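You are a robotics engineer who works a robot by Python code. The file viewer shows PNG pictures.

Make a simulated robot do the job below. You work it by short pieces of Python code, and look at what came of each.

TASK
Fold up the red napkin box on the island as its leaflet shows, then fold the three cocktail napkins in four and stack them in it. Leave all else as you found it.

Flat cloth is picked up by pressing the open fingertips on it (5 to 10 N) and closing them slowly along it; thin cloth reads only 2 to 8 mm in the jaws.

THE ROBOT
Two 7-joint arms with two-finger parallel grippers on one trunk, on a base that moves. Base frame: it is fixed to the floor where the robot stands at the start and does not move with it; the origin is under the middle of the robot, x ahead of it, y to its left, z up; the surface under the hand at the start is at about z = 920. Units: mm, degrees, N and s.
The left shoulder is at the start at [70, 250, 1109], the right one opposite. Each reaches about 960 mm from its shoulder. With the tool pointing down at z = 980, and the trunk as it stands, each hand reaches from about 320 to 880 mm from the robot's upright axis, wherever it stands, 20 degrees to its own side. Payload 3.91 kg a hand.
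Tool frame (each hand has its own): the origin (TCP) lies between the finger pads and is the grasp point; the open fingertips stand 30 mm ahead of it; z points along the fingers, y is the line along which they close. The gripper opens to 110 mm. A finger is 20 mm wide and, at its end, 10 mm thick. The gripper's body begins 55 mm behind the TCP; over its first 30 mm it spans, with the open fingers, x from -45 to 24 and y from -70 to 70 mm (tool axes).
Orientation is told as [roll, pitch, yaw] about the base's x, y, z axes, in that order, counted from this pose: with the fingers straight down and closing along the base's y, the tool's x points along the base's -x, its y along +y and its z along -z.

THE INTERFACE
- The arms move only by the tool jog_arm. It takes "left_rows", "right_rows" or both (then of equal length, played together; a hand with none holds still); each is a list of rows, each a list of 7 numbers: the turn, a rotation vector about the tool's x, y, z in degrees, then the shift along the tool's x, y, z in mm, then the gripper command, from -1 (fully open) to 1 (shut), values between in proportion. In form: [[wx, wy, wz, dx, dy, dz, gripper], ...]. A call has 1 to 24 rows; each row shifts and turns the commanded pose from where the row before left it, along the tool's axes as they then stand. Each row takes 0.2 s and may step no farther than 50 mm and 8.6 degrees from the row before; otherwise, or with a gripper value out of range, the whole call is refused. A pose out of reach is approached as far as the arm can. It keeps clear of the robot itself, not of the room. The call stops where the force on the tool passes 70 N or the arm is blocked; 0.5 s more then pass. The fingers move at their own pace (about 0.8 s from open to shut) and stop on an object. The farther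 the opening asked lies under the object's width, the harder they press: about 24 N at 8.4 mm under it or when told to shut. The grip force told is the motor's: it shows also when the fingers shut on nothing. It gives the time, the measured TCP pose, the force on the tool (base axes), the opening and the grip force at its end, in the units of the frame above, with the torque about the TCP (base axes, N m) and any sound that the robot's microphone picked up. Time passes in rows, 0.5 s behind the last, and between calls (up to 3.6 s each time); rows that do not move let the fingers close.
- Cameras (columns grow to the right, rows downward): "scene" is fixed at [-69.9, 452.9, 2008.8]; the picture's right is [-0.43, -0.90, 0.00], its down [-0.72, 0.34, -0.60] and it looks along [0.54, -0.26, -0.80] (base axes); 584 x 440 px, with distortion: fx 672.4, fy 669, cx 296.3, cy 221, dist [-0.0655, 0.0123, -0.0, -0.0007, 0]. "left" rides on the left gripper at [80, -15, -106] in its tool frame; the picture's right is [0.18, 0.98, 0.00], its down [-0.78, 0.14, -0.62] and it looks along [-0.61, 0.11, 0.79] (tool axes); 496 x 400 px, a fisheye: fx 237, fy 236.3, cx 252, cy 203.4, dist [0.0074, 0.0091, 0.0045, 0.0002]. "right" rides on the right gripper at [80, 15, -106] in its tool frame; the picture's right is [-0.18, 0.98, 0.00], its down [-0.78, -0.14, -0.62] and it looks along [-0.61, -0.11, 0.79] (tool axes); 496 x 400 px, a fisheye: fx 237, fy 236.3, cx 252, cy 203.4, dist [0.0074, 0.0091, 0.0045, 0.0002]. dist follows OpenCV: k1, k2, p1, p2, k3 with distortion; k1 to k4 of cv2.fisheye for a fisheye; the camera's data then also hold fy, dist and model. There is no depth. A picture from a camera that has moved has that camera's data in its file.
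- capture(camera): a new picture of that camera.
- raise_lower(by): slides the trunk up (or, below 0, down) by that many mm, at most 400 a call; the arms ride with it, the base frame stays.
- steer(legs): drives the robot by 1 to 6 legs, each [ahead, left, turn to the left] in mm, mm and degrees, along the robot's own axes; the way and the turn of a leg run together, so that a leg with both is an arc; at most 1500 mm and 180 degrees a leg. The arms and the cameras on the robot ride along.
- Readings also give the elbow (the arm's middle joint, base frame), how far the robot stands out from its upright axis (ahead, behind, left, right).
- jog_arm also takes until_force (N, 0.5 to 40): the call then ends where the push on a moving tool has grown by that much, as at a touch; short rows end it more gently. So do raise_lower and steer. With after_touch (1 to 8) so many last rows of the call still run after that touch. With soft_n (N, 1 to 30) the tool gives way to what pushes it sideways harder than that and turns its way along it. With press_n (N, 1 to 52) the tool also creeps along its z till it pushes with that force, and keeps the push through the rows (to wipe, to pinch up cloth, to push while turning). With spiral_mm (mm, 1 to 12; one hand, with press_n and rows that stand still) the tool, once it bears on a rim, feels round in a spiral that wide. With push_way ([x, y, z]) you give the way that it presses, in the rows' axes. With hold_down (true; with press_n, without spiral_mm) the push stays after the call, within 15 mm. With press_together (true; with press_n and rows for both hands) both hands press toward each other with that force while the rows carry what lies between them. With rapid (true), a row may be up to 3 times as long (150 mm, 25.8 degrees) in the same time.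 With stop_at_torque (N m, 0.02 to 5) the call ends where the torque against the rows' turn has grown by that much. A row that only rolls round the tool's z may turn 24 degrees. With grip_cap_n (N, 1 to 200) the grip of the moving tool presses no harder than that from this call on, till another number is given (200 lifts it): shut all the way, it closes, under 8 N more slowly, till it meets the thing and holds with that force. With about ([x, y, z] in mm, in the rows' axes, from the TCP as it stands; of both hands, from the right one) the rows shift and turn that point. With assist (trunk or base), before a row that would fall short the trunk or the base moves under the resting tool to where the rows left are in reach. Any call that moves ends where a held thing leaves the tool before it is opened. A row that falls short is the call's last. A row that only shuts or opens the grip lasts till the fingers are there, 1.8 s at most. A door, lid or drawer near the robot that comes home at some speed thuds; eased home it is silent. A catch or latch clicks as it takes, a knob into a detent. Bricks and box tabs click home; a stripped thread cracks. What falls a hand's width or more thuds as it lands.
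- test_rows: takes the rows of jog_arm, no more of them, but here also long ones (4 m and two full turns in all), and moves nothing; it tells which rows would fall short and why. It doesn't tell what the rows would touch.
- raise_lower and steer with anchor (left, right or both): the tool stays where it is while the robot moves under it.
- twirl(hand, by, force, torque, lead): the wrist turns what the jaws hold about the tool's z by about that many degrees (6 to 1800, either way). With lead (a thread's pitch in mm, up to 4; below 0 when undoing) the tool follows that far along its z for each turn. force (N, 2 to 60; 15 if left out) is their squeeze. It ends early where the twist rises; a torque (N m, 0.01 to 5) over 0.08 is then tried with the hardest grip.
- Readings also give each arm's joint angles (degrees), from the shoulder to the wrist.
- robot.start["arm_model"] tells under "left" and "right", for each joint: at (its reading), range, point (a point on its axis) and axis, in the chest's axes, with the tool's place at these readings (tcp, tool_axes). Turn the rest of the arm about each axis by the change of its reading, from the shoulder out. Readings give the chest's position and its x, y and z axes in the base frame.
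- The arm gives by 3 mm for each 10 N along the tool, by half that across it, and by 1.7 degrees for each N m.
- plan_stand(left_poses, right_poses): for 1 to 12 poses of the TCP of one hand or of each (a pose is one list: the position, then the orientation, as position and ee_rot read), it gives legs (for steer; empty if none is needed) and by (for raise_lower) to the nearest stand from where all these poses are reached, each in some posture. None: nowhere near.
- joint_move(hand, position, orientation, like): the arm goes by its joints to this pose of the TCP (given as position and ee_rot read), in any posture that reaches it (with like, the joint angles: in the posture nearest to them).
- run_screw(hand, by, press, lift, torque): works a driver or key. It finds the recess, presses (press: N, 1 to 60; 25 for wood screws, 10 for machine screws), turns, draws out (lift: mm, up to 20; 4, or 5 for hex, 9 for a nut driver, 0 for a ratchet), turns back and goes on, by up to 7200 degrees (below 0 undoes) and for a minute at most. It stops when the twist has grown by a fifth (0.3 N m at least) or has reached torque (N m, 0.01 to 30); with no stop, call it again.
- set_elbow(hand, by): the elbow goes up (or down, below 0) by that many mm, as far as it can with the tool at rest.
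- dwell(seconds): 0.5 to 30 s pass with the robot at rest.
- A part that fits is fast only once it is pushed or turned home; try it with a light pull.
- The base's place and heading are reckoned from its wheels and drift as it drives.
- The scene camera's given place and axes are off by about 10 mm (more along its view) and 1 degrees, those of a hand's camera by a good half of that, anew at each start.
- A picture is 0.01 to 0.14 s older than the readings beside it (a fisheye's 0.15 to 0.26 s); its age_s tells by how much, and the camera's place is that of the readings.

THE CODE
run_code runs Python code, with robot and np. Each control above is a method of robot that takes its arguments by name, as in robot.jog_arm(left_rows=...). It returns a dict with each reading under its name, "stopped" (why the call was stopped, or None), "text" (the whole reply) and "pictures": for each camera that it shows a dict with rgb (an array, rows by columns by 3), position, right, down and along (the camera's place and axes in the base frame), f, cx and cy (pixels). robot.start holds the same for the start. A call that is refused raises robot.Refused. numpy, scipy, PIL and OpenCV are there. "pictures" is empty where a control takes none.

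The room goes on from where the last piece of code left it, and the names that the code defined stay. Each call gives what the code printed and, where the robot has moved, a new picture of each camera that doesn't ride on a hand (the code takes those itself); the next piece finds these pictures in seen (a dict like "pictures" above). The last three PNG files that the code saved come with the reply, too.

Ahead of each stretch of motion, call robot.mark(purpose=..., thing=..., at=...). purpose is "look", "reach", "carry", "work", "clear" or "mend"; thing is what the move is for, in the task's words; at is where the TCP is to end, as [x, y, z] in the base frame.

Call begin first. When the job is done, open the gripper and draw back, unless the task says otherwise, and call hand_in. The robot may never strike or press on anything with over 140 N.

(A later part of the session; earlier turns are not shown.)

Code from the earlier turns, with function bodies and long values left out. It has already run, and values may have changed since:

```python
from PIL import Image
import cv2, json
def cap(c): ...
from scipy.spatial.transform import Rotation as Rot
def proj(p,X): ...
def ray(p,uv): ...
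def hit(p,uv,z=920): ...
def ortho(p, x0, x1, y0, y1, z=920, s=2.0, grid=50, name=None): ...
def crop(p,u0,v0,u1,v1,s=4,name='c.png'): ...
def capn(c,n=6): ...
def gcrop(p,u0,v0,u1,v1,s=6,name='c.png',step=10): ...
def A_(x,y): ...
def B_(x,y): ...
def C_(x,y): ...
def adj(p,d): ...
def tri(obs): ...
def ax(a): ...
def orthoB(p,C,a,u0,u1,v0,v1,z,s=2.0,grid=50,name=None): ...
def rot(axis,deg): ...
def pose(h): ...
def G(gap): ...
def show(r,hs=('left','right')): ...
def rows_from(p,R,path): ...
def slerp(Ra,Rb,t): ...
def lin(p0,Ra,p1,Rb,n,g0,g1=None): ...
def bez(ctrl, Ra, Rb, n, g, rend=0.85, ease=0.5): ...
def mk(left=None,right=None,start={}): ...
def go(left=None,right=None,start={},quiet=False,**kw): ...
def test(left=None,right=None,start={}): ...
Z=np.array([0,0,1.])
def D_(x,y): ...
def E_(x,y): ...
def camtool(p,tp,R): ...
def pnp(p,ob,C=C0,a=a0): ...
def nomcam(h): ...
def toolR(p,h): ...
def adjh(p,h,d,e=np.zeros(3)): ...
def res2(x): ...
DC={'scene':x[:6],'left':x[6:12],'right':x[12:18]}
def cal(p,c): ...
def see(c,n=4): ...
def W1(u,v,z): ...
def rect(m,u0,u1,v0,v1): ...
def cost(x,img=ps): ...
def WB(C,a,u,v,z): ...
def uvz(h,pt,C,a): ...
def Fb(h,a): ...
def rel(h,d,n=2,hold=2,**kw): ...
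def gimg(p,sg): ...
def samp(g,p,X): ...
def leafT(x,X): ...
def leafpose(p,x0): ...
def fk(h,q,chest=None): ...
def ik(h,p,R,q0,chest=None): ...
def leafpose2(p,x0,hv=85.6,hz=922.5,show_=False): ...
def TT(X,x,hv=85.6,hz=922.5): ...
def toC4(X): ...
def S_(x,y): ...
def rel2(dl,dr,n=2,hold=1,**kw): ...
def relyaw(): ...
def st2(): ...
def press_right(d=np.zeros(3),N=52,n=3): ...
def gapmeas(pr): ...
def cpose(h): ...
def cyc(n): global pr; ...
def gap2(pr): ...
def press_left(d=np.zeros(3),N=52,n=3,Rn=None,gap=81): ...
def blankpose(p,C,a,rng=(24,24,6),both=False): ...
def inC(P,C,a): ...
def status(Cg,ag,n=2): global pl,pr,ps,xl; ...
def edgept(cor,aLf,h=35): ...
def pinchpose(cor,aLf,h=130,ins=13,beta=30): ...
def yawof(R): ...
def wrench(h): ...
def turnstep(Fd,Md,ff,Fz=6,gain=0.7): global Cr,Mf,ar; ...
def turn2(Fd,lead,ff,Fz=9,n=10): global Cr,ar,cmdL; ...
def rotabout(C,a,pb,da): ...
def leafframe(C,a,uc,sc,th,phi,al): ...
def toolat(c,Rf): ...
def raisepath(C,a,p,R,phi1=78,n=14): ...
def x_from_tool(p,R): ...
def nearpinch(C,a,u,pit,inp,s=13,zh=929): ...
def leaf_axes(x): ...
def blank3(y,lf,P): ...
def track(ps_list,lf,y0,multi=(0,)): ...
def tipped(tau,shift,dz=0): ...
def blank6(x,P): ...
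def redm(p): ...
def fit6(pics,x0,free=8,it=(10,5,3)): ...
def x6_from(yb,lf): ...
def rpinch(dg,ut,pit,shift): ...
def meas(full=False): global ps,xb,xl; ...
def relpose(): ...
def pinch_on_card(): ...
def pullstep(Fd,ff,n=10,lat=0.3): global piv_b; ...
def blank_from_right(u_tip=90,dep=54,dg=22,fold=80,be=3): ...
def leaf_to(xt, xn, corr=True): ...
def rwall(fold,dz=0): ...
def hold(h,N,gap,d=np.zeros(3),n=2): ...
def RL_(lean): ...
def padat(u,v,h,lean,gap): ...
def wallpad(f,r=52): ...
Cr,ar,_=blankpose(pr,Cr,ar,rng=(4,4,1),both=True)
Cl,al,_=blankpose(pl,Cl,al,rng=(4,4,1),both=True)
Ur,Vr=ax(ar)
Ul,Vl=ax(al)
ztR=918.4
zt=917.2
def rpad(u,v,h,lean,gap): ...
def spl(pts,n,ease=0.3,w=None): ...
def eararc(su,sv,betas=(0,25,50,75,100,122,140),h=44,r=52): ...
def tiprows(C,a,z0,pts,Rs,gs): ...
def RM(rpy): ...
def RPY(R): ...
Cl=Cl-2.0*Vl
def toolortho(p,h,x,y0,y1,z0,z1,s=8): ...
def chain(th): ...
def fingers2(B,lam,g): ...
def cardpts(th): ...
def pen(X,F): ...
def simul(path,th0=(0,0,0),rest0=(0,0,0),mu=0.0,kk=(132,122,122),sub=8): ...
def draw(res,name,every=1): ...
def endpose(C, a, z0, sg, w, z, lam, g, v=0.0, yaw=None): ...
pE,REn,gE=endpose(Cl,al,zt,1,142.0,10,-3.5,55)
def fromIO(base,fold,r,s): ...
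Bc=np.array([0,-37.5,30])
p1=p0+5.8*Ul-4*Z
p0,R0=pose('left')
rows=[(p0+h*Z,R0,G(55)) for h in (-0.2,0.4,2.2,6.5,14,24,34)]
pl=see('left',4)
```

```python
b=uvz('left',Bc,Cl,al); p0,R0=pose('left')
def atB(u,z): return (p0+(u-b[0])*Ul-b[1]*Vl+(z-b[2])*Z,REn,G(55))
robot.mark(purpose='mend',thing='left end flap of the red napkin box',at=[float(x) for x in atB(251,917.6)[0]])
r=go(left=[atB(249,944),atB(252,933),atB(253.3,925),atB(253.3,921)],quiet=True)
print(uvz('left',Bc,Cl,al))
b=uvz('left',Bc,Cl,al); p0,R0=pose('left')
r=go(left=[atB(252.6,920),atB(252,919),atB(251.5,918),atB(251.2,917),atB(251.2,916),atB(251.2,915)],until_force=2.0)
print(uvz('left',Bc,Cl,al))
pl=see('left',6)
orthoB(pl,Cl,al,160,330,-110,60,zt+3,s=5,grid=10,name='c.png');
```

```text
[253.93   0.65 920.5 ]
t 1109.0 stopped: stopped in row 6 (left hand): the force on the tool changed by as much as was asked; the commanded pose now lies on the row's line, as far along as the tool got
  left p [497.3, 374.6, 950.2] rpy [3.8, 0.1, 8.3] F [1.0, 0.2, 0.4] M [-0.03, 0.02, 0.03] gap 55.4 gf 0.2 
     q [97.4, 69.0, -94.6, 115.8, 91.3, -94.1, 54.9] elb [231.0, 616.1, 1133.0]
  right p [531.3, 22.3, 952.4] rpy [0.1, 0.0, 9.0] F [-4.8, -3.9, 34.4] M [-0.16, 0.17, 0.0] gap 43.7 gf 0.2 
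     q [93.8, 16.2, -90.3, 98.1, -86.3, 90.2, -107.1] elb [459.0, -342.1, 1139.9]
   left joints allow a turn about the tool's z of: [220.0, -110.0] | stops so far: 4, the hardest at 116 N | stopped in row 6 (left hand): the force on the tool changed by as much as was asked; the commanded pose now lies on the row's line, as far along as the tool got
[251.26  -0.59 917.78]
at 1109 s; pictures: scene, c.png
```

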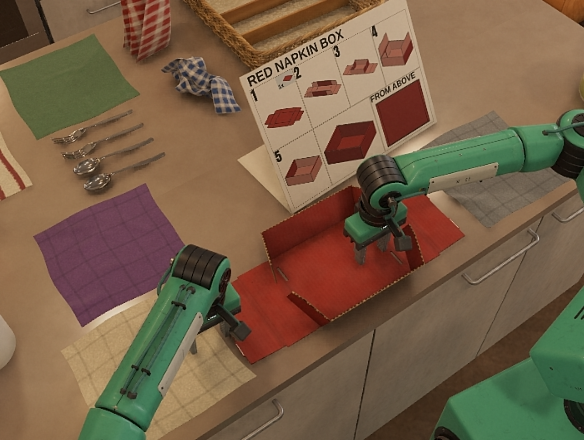

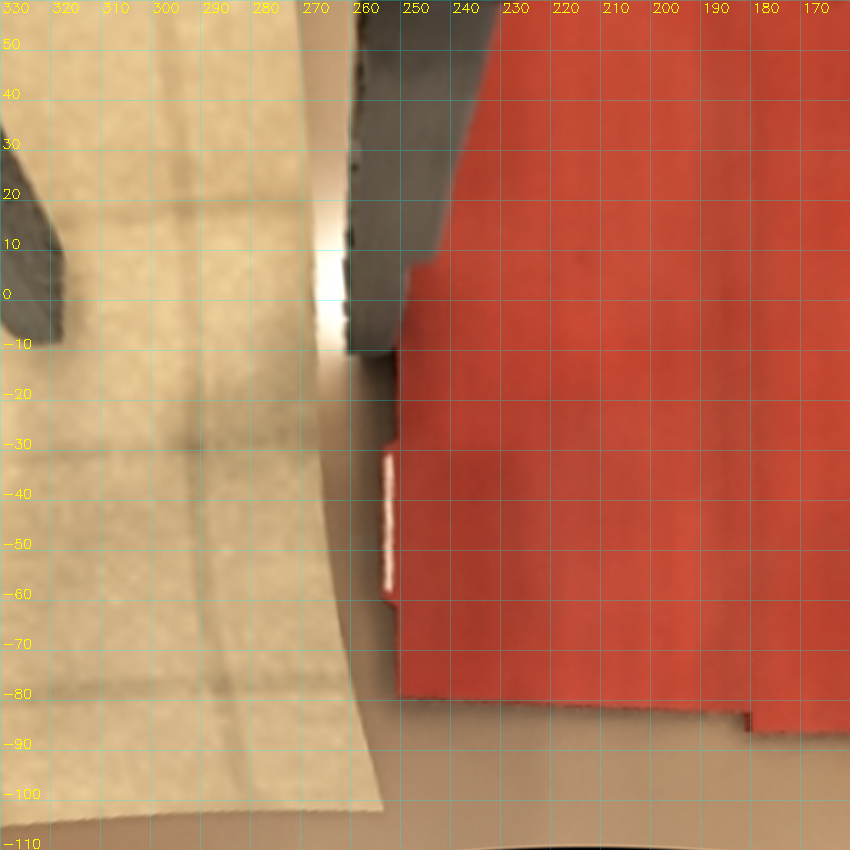

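```python
p0,R0=pose('left')
rows=[(p0+h*Z-d*Ul,R0,G(55)) for d,h in zip((1.4,1.8,1.9,2.1,2.7,4.6,8.6,14.5),(0,0,0.5,2.2,6.5,14,24,34))]
robot.mark(purpose='work',thing='left end wall of the red napkin box',at=[float(x) for x in p0-20*Ul+34*Z])
r=go(left=rows,press_n=7,push_way=[float(x) for x in R0.T@(-Ul)])
print(uvz('left',Bc,Cl,al))
pl=see('left',4)
Image.fromarray(cv2.resize(pl['rgb'],None,fx=2,fy=2,interpolation=cv2.INTER_CUBIC)).save('l.png')
```

```text
t 1111.0 stopped: None
  left p [498.6, 364.5, 984.4] rpy [4.2, 0.2, 8.5] F [-1.8, 7.5, 0.9] M [0.15, 0.09, 0.04] gap 53.8 gf 0.0 
     q [99.8, 67.2, -92.1, 115.3, 94.2, -98.3, 56.5] elb [241.0, 611.1, 1142.9]
  right p [531.4, 22.3, 952.4] rpy [0.0, 0.0, 9.0] F [-4.2, -5.3, 34.4] M [-0.15, 0.17, 0.01] gap 43.7 gf 0.1 
     q [93.8, 16.3, -90.3, 98.1, -86.3, 90.1, -107.1] elb [459.0, -343.1, 1139.0]
   left joints allow a turn about the tool's z of: [220.0, -110.0] | stops so far: 4, the hardest at 116 N
[241.3   -0.69 951.73]
at 1111 s; pictures: scene, l.png
```

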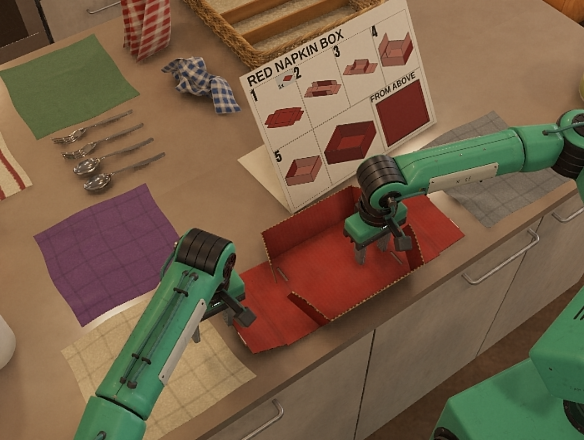

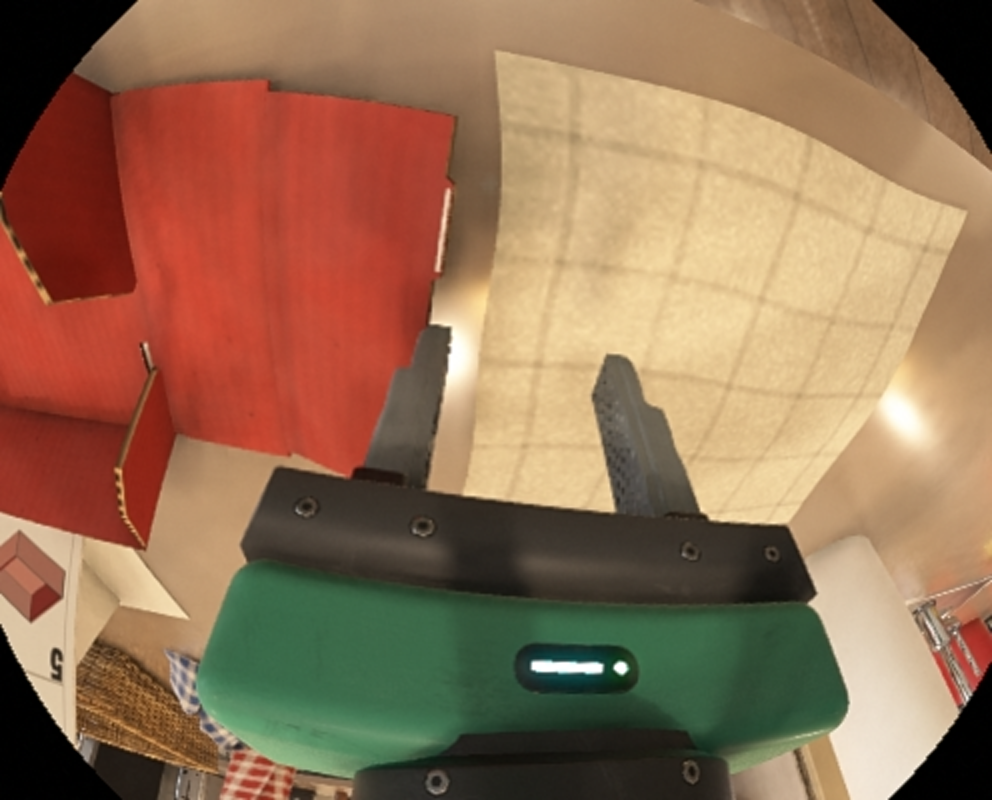

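```python
b=uvz('left',Bc,Cl,al); off=3.3
k1=[(b[0]-107.4-off-2.5,b[2]-zt,-3.5,55),(123,40,6,55),(113,53,15,55),(98,75,27,56),(78,91,39,58),(56,99,50,62)]
pth=spl(np.array(k1),13,ease=0.3,w=[2.2,1.6,1,1,1,1])
rows=[endpose(Cl,al,zt,1,q[0]+off,*q[1:]) for q in pth]
print(np.round(pth))
robot.mark(purpose='work',thing='left end wall of the red napkin box',at=[float(x) for x in rows[-1][0]])
r=go(left=rows)
pl=see('left',4);pr=see('right',4)
Image.fromarray(cv2.resize(pl['rgb'],None,fx=2,fy=2,interpolation=cv2.INTER_CUBIC)).save('l.png')
Image.fromarray(cv2.resize(pr['rgb'],None,fx=2,fy=2,interpolation=cv2.INTER_CUBIC)).save('r.png')
def sideview(p,C,a,z0,sg,v,name,s=4,w0=-80,w1=150,h0=-10,h1=140):
    U_,V_=ax(a); ws=w0+np.arange(int((w1-w0)*s))/s; hs=h1-np.arange(int((h1-h0)*s))/s
    W_,H_=np.meshgrid(ws,hs); X=np.array([C[0],C[1],z0])+(sg*(107.4+W_))[...,None]*U_+v*V_+H_[...,None]*Z
    uv=proj(p,X).astype(np.float32); im=np.ascontiguousarray(cv2.remap(p['rgb'],uv[...,0],uv[...,1],cv2.INTER_CUBIC)); ov=im.copy()
    for w in range(int(np.ceil(w0/20)*20),w1+1,20): c=int((w-w0)*s); cv2.line(ov,(c,0),(c,im.shape[0]),(0,255,255),1)
    for h in range(0,h1+1,20): r_=int((h1-h)*s); cv2.line(ov,(0,r_),(im.shape[1],r_),(0,255,255),1)
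    im=cv2.addWeighted(ov,0.25,im,0.75,0)
    for w in range(int(np.ceil(w0/20)*20),w1+1,20): cv2.putText(im,str(w),(int((w-w0)*s)+2,12),0,0.45,(255,255,0),1)
    for h in range(0,h1+1,20): cv2.putText(im,str(h),(2,int((h1-h)*s)-2),0,0.45,(255,255,0),1)
    Image.fromarray(im).save(name)
orthoB(pl,Cl,al,60,260,-120,110,zt+3,s=4,grid=20,name='c.png');
```

```text
[[127.  36.  -0.  55.]
 [125.  38.   3.  55.]
 [122.  41.   7.  55.]
 [118.  46.  11.  55.]
 [112.  54.  15.  55.]
 [107.  63.  20.  55.]
 [101.  71.  25.  56.]
 [ 94.  79.  30.  56.]
 [ 87.  86.  34.  57.]
 [ 78.  91.  39.  58.]
 [ 70.  94.  43.  59.]
 [ 63.  97.  47.  61.]
 [ 56.  99.  50.  62.]]
t 1113.9 stopped: None
  left p [508.1, 303.9, 1005.4] rpy [-50.5, -0.2, 8.2] F [2.2, 1.1, 0.5] M [0.14, 0.18, -0.23] gap 62.2 gf 0.0 
     q [85.2, 78.5, -82.6, 112.7, 130.8, -60.8, 32.2] elb [169.0, 638.0, 1107.9]
  right p [531.5, 22.3, 952.4] rpy [0.0, 0.0, 9.0] F [-4.3, -4.9, 34.0] M [-0.16, 0.19, -0.04] gap 43.7 gf 0.4 
     q [93.8, 16.3, -90.3, 98.1, -86.3, 90.2, -107.1] elb [459.0, -343.0, 1140.1]
   left joints allow a turn about the tool's z of: [200.0, -140.0] | stops so far: 4, the hardest at 116 N
at 1114 s; pictures: scene, l.png, r.png, c.png
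```

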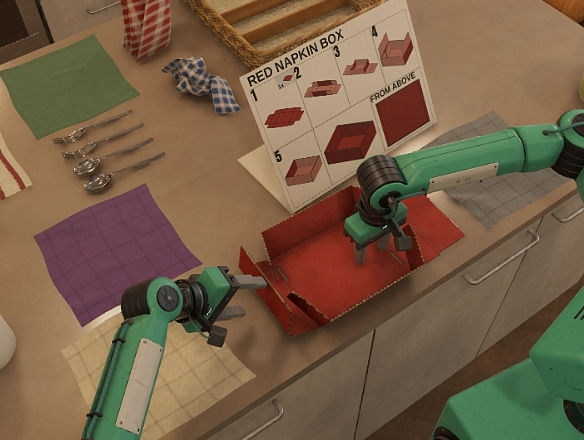

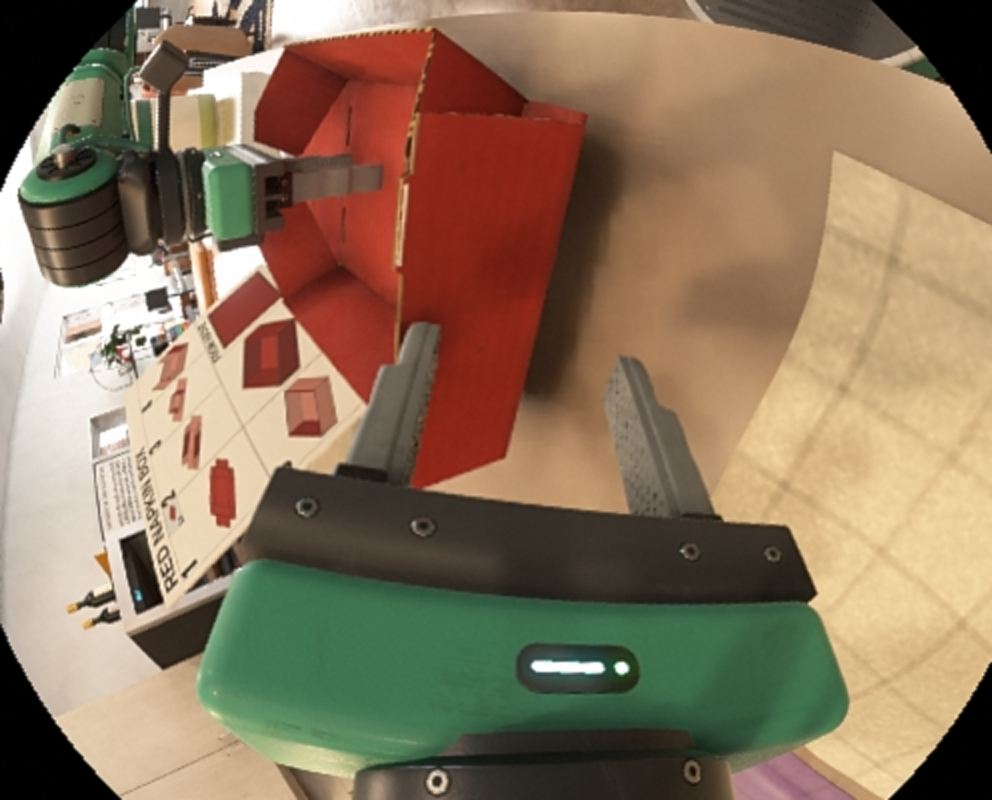

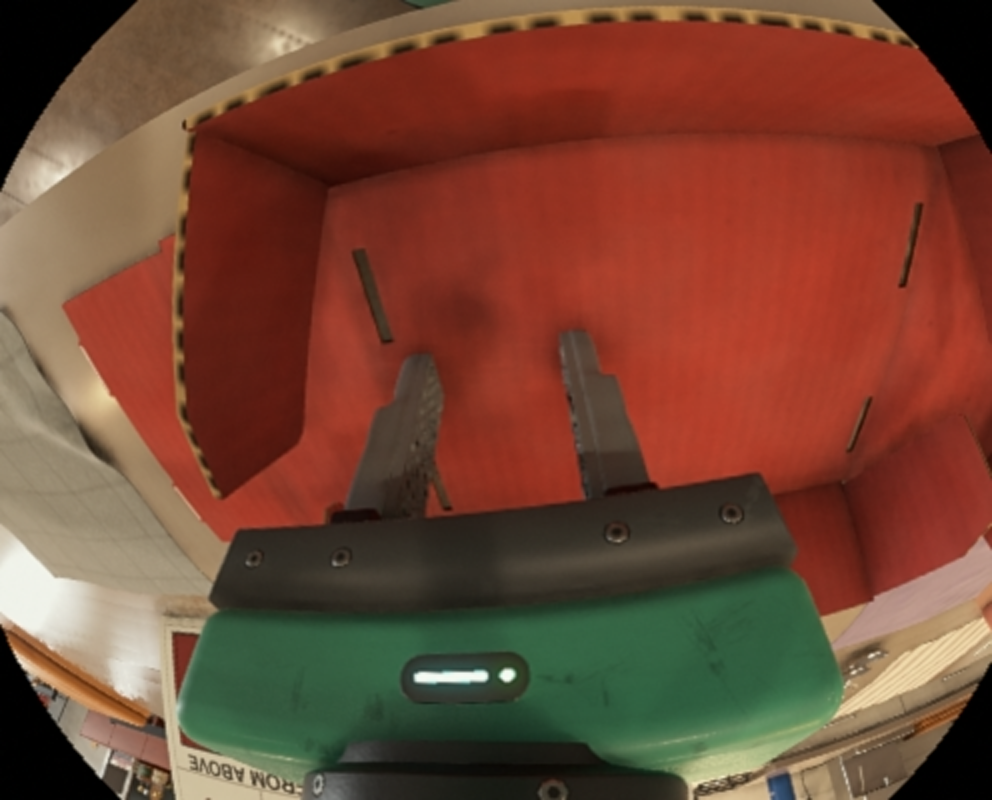

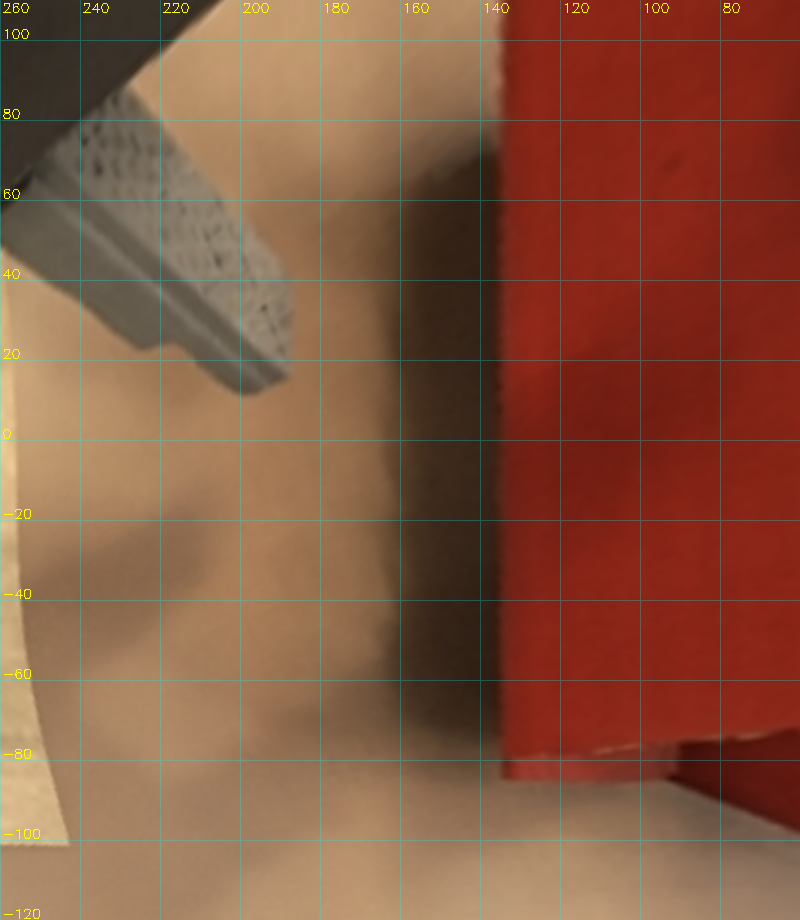

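```python
from scipy.optimize import least_squares
def endmodel(C,a,z0,sg,x):
    du,dv,dz,b,t1,t2=x; P=chain(np.radians([b,t1,t2])); f=np.radians(b+t1+t2); d=np.array([np.cos(f),np.sin(f)])
    W=lambda p,v: WB(C,a,sg*(107.4+p[0]+du),v+dv,z0+p[1]+dz)
    segs=[]
    for sv in (-1,1):
        segs+= [(W(P[0],sv*86.5),W(P[1],sv*86.5)),(W(P[1],sv*82.5),W(P[2],sv*82.5)),(W(P[2],sv*82.5),W(P[3],sv*79.5)),(W(P[3]+3.3*d,sv*30),W(P[3]+3.3*d,sv*60))]
    for p in P: segs.append((W(p,-82),W(p,82)))
    return segs,W,P
def overlay(p,segs,name,crop=None,s=3):
    im=cv2.resize(p['rgb'],None,fx=s,fy=s,interpolation=cv2.INTER_CUBIC); im=np.clip((im/255.)**0.75*255,0,255).astype(np.uint8)
    for a_,b_ in segs:
        uv=(proj(p,np.linspace(a_,b_,12))+0.5)*s-0.5; cv2.polylines(im,[np.round(uv).astype(np.int32)],False,(0,255,0),1)
    if crop: im=im[crop[1]*s:crop[3]*s,crop[0]*s:crop[2]*s]
    Image.fromarray(im).save(name)
obs=np.array([(418,113),(583,113),(524,101),(505,457),(404,178),(399,268)])/2-0.25
def resid(x):
    xx=[x[0],x[1],x[2],x[3],x[4]/2,x[4]/2]; segs,W,P=endmodel(Cl,al,zt,1,xx); f=np.radians(x[3]+x[4]); d=np.array([np.cos(f),np.sin(f)]); b=np.radians(x[3]); n=np.array([np.sin(b),-np.cos(b)])
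    X=np.array([W(P[3],-79.5),W(P[1]+1.5*n,-86.5),W(P[0],-86.5),W(P[1]+1.5*n,86.5),W(P[3]+3.3*d,-60),W(P[3]+3.3*d,-30)])
    return (proj(pl,X)-obs).ravel()
s_=least_squares(resid,[0,0,0,40,50]); print(s_.x,np.round(s_.fun,1))
x=s_.x; segs,W,P=endmodel(Cl,al,zt,1,[x[0],x[1],x[2],x[3],x[4]/2,x[4]/2]); print(P+[x[0],x[2]])
def fingsegs(h,gap):
    p,R=pose(h); out=[]
    for s in (-1,1):
        q=[(8,s*gap/2,0),(6,s*gap/2,30),(6,s*(gap/2+10),30),(8,s*(gap/2+10),0)]
        q=[p+R@np.array(t) for t in q]; out+=list(zip(q[:-1],q[1:]))
    return out
overlay(pl,segs+fingsegs('left',62.2),'a.png',(100,0,380,280),4)
print(uvz('left',np.array([0,-41.1,30]),Cl,al)-[107.4,0,zt], inC(pl['position'],Cl,al),pl['position'][2]-zt)
```

```text
[-10.6    1.45   7.11  21.62  67.28] [ 1.3 -0.1  1.4  0.4  0.1 -0.7  0.3 -3.2 -0.6  0.1 -2.2  1.9]
[[-10.6    8.61]
 [ 51.32  33.15]
 [ 55.88  39.73]
 [ 57.12 104.42]]
[ 58.47  -0.15 100.83] [286.78 -87.25] 174.69553848577357
at 1114 s; pictures: a.png
```

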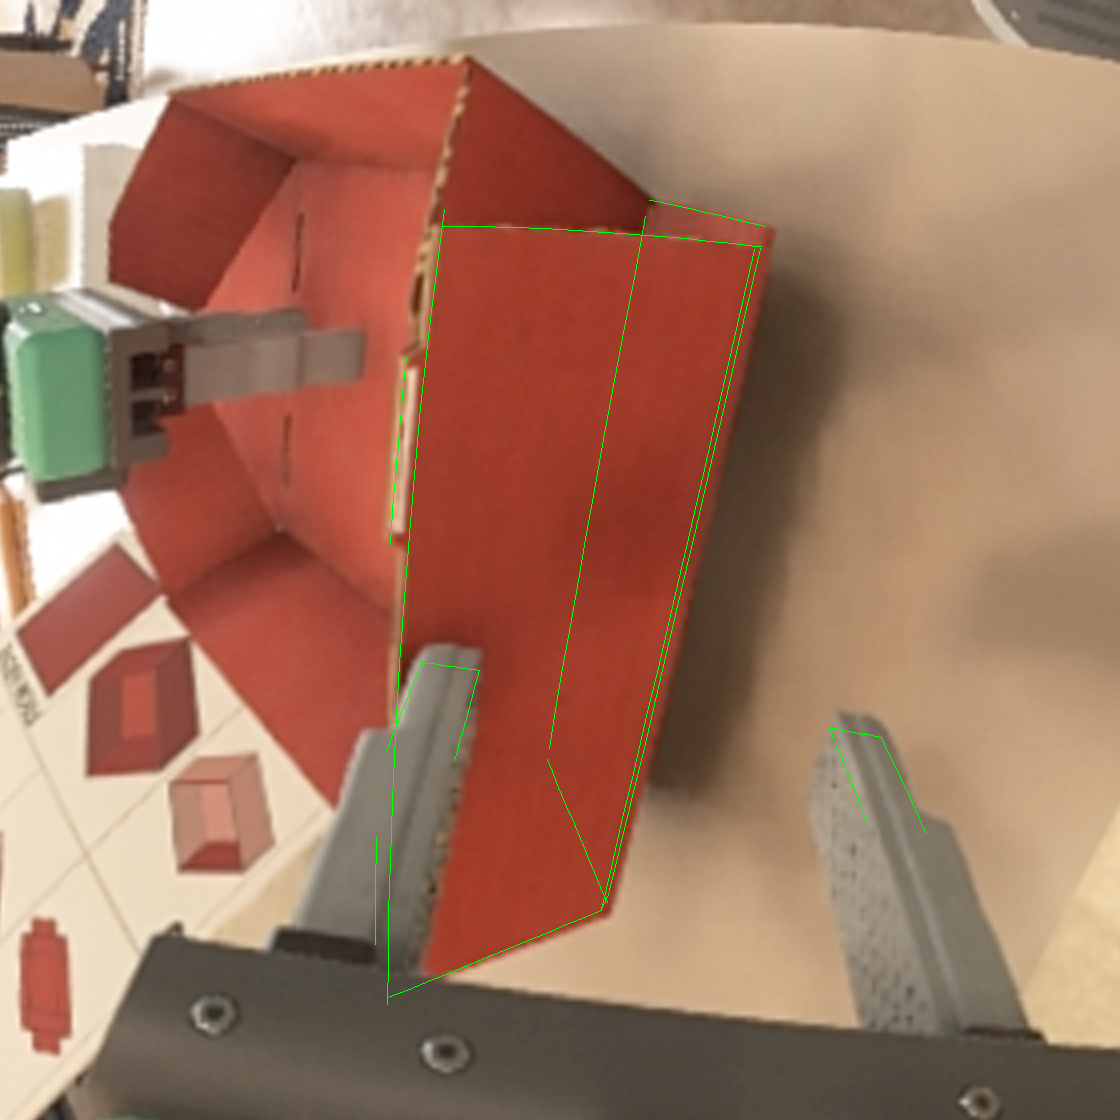

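```python
ps=see('scene',8)
o4=lambda x,y:((x+0.5)/4-0.5+100,(y+0.5)/4-0.5)
fixed=[((107.4,-86.5,1.5),o4(650,202)),((-100.7,-63,3),o4(301,212)),((-100.7,-28,3),o4(296,292)),((-100.7,28,3),o4(289,416)),((-100.7,63,3),o4(286,487)),((-103.3,-84,3),o4(298,160)),((-103.3,84,3),o4(281,532)),((250,-102,0.5),(834/2-.25,151/2-.25))]
ob2=np.array([o4(437,226),o4(775,227),o4(611,916),o4(406,357),o4(397,538)])
def resid(x):
    Rr=Rot.from_rotvec(np.radians(x[5:8])).as_matrix(); c0=WB(Cl,al,150,0,zt+60)
    T=lambda X:(X-c0)@Rr.T+c0+x[0]*Ul+x[1]*Vl+x[2]*Z
    segs,W,P=endmodel(Cl,al,zt,1,[0,0,0,x[3],x[4]/2,x[4]/2]); f=np.radians(x[3]+x[4]); d=np.array([np.cos(f),np.sin(f)]); b=np.radians(x[3]); n=np.array([np.sin(b),-np.cos(b)])
    X=np.array([W(P[3],-79.5),W(P[1]+1.5*n,-86.5),W(P[1]+1.5*n,86.5),W(P[3]+3.3*d,-60),W(P[3]+3.3*d,-30)]+[WB(Cl,al,u,v,zt+h) for (u,v,h),_ in fixed])
    return np.r_[(proj(pl,T(X))-np.vstack([ob2,[q for _,q in fixed]])).ravel()]
s_=least_squares(resid,[0,0,0,30,60,0,0,0]); print(np.round(s_.x,1),np.round(s_.fun,1))
x=s_.x; print(chain(np.radians([x[3],x[4]/2,x[4]/2])))
print('rot about V',x[5:8]@Vl)
segs,W,P=endmodel(Cr,ar,ztR,1,[0,0,0,x[3],x[4]/2,x[4]/2])
overlay(ps,segs+fingsegs('left',62.2),'a.png',(190,220,340,350),7)
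print(DC)
```

```text
[-5.7  1.   6.6 23.9 67.2 -1.5 -0.4  0.1] [ 1.2 -0.8  1.2  0.2  0.8 -1.5 -0.3 -0.3 -2.3  2.2  1.6 -0.4 -0.2  0.2 -0.6  0.2 -0.6 -0.  -0.5  0.4  1.2  1.  -0.1 -0.9 -1.2 -0.5]
[[ 0.    1.5 ]
 [60.88 28.51]
 [65.17 35.26]
 [63.93 99.95]]
rot about V -1.5504769514862224
{'scene': array([  8.86,   8.1 , -13.94,   0.08,  -0.07,   0.07]), 'left': array([ 6.48, -6.28, -4.19,  0.68, -0.07,  0.15]), 'right': array([ 6.91,  4.17, -4.66,  0.03,  0.3 , -0.36])}
at 1114 s; pictures: a.png
```

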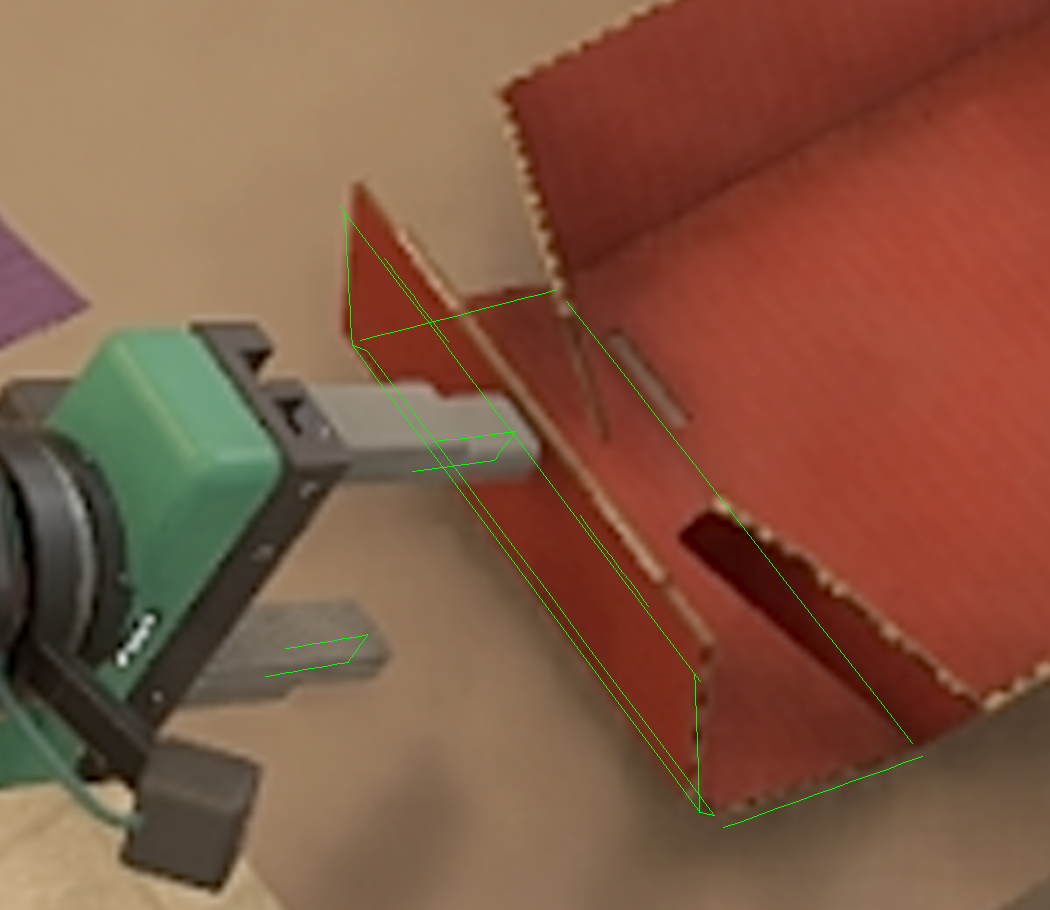

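```python
o7=lambda x,y:((x+0.5)/7-0.5+190,(y+0.5)/7-0.5+220)
obS=np.array([o7(358,184),o7(712,645),o7(343,330),o7(715,815),o7(617,335),o7(682,422),o7(405,230),o7(462,305),o7(610,505),o7(662,578)])
def resid2(x):
    segs,W,P=endmodel(Cr,ar,ztR,1,[x[0],x[1],0,x[2],x[3]/2,x[3]/2]); f=np.radians(x[2]+x[3]); d=np.array([np.cos(f),np.sin(f)]); n=np.array([np.sin(f),-np.cos(f)])
    X=np.array([W(P[3],79.5),W(P[3],-79.5),W(P[2]+1.5*n,82.5),W(P[1],-86.5),W((-6.7,2),63),W((-6.7,2),28),W(P[3]+3.3*d,60),W(P[3]+3.3*d,30),W(P[3]+3.3*d,-30),W(P[3]+3.3*d,-60)])
    return (proj(ps,X)-obS).ravel()
s2=least_squares(resid2,[0,0,30,60]); print(np.round(s2.x,1),np.round(s2.fun,1)); print(chain(np.radians([s2.x[2],s2.x[3]/2,s2.x[3]/2])))
for nm,px,v in (('B near',o7(541,445),-6),('B far',o7(510,398),6),('O pad near',o7(390,650),-6),('O pad far',o7(358,602),6)):
    r_=ray(ps,px)[0]; t=(v+s2.x[1]-(ps['position']-Cr)@Vr)/(r_@Vr); X=ps['position']+t*r_; print(nm,(X-Cr)@Ur-107.4-s2.x[0],X[2]-ztR)
```

```text
[ 1.8  2.3 27.1 69.7] [ 0.5  0.3 -0.   0.1 -0.1  0.4  0.3 -0.  -0.4 -0.2  0.5  0.4 -0.4  0.2  0.6  1.4 -1.6 -2.4  0.8  0. ]
[[  0.     1.5 ]
 [ 59.3   31.81]
 [ 63.07  38.87]
 [ 55.49 103.12]]
B near 56.60861127187694 95.23244194838082
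B far 57.63857336142185 101.90462101779451
O pad near 103.78060260257352 40.00253247253738
O pad far 105.21515431054225 48.16185574560552
at 1114 s; pictures: none, as the robot has not moved
```

```python
kk2=(200,112,112)
key=[(61,96,49,62),(50,93,60,64),(38,91,68,63),(27,92,70,60),fromIO(42,95,46,55),fromIO(56,97,46,53),fromIO(72,101,46,51),fromIO(87,112,47,47)]
print(np.round(key,1))
pth=np.vstack([key[0],spl(np.array(key),19,ease=0.0,w=[1.6,1.5,1.2,1.3,1.3,1.2,1,1])])
print(np.round(pth))
for dd,nm in (((0,0),'a.png'),((-3,5),'b.png'),((4,-5),'c.png')):
    q=pth.copy(); q[1:,:2]+=dd
    res=simul(q,th0=(25,36,33),rest0=(12,18,16),mu=0.3,kk=kk2,sub=5); draw(res,nm)
def told(q,b0=-1.5):
    l=np.radians(q[2]); return (q[0]-(b0+8.5*np.sin(l)*np.cos(l)),q[1]+8.5*np.sin(l)**2*np.sign(l),q[2]+1.8*np.sin(l),q[3])
rows=[endpose(Cl,al,zt,1,*told(q)) for q in pth[1:]]
test(left=rows)
```

```text
[[ 61.   96.   49.   62. ]
 [ 50.   93.   60.   64. ]
 [ 38.   91.   68.   63. ]
 [ 27.   92.   70.   60. ]
 [ 12.4  95.5  63.2  55.3]
 [-11.6  94.3  49.5  55.3]
 [-37.7  84.   32.1  54.8]
 [-57.6  60.9  11.5  52.9]]
[[ 61.  96.  49.  62.]
 [ 57.  95.  53.  63.]
 [ 52.  94.  58.  64.]
 [ 47.  92.  62.  64.]
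 [ 41.  91.  66.  64.]
 [ 34.  91.  69.  62.]
 [ 26.  92.  70.  60.]
 [ 20.  94.  67.  57.]
 [ 13.  95.  64.  55.]
 [  6.  96.  60.  55.]
 [ -0.  96.  56.  55.]
 [ -7.  95.  52.  55.]
 [-14.  94.  48.  55.]
 [-22.  92.  43.  55.]
 [-29.  89.  39.  55.]
 [-36.  85.  34.  55.]
 [-42.  80.  28.  54.]
 [-48.  74.  23.  54.]
 [-53.  68.  17.  53.]
 [-58.  61.  12.  53.]]
every row is in reach
at 1114 s; pictures: scene, a.png, b.png, c.png
```

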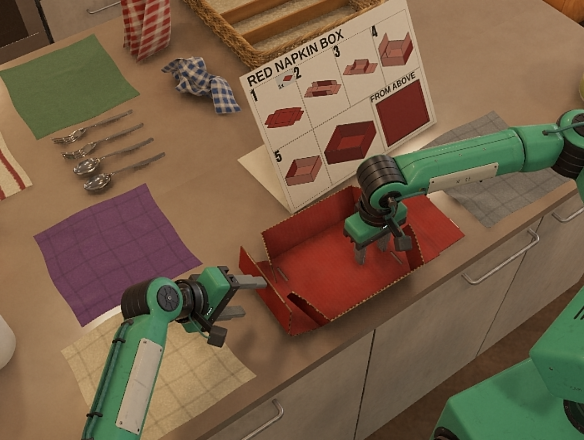

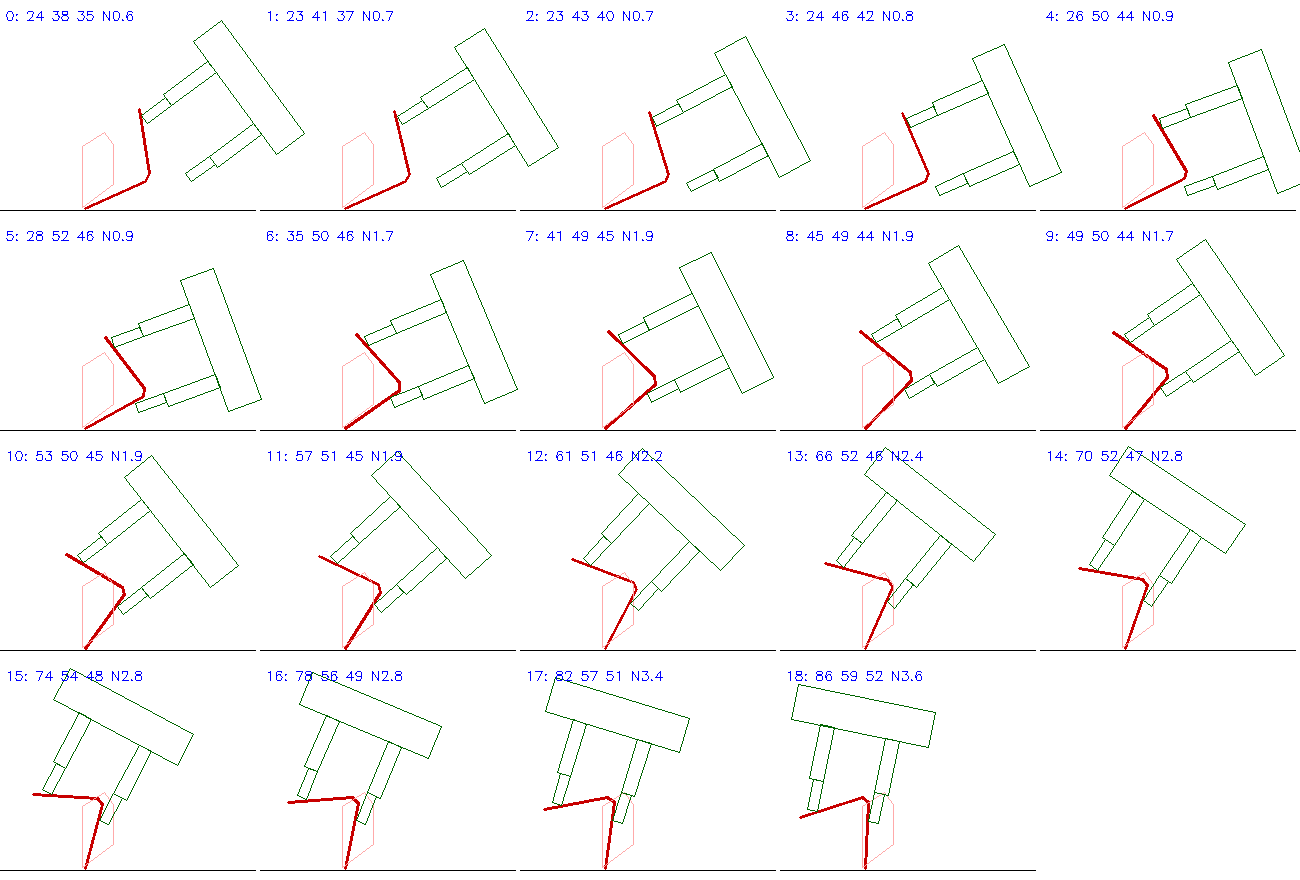

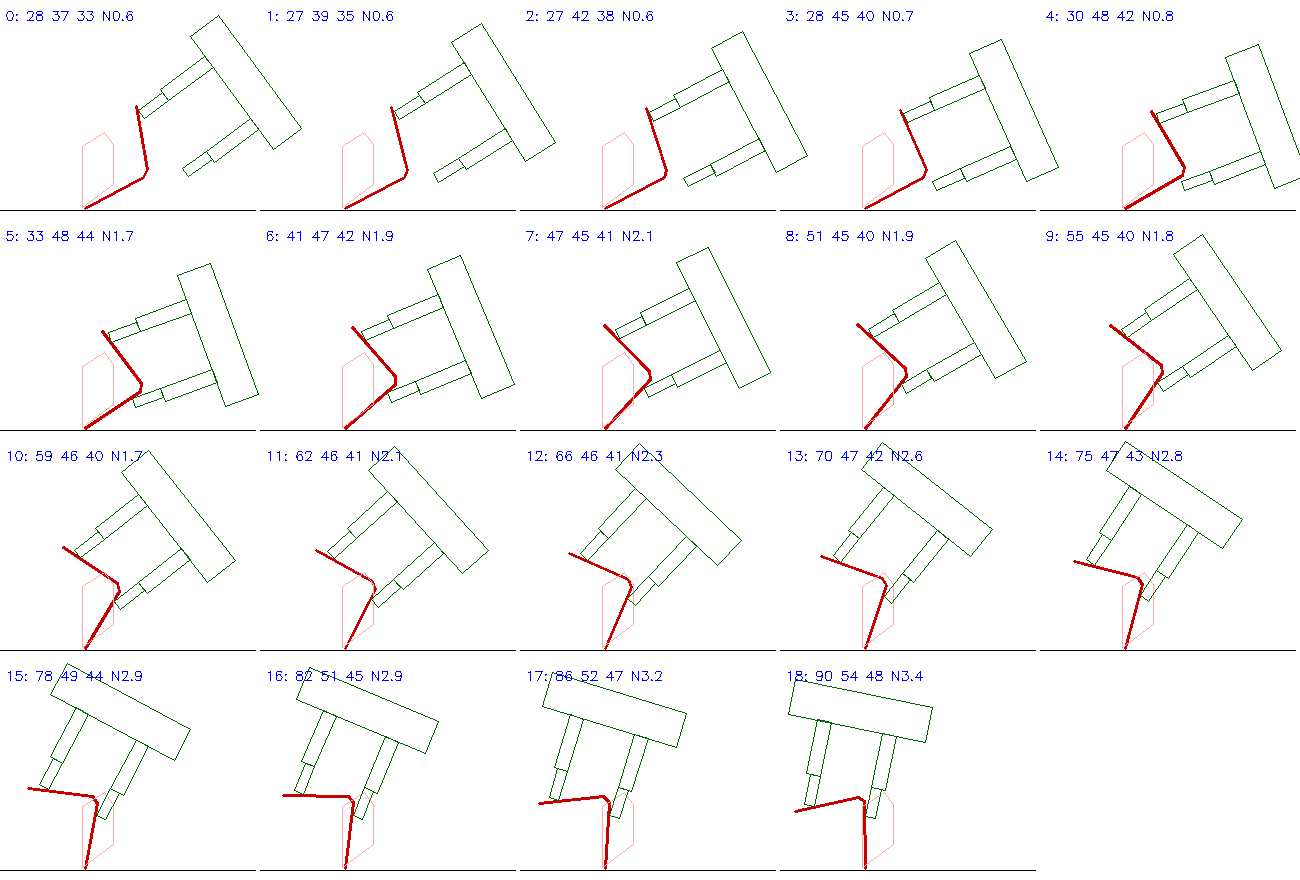

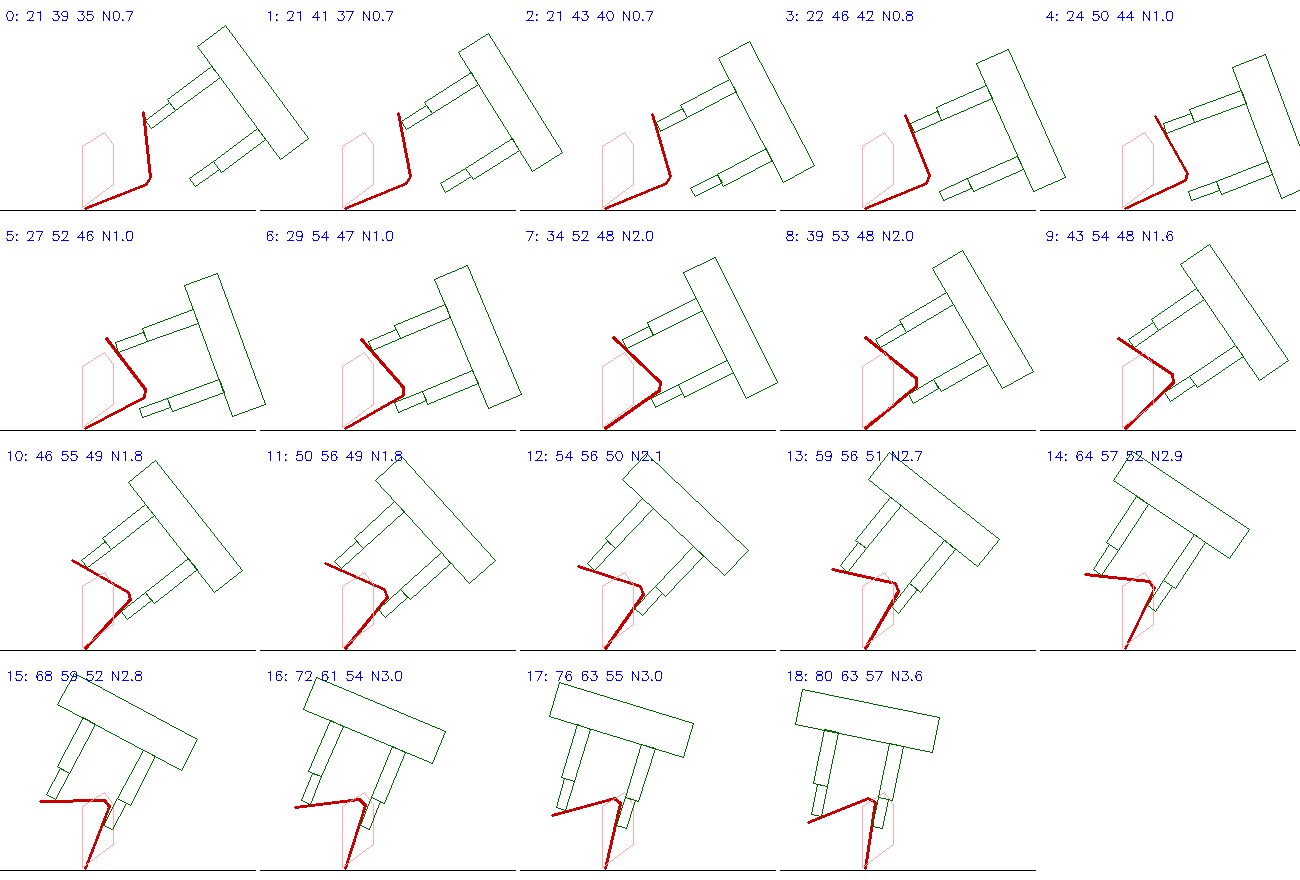

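```python
robot.mark(purpose='work',thing='left end wall of the red napkin box',at=[float(x) for x in rows[10][0]])
r=go(left=rows[:11])
def shots3(crop=(190,200,370,350)):
    global pl,pr,ps
    pl=see('left',4);pr=see('right',4);ps=see('scene',6)
    Image.fromarray(cv2.resize(pl['rgb'],None,fx=2,fy=2,interpolation=cv2.INTER_CUBIC)).save('l.png')
    Image.fromarray(cv2.resize(pr['rgb'],None,fx=2,fy=2,interpolation=cv2.INTER_CUBIC)).save('r.png')
    overlay(ps,[],'s.png',crop,6)
shots3()
```

```text
t 1116.6 stopped: None
  left p [517.9, 232.7, 1005.3] rpy [-53.5, -0.1, 8.1] F [1.1, 0.8, 2.8] M [0.08, 0.13, -0.24] gap 56.2 gf 1.7 
     q [89.0, 71.7, -88.4, 115.3, 129.5, -51.4, 37.6] elb [214.2, 623.9, 1114.1]
  right p [531.5, 22.3, 952.4] rpy [0.0, -0.1, 9.0] F [-4.0, -5.2, 34.4] M [-0.17, 0.15, 0.01] gap 43.7 gf 0.8 
     q [93.6, 16.2, -90.4, 98.1, -86.5, 90.0, -107.1] elb [459.1, -342.0, 1140.9]
   left joints allow a turn about the tool's z of: [220.0, -140.0] | stops so far: 4, the hardest at 116 N
at 1117 s; pictures: scene, l.png, r.png, s.png
```

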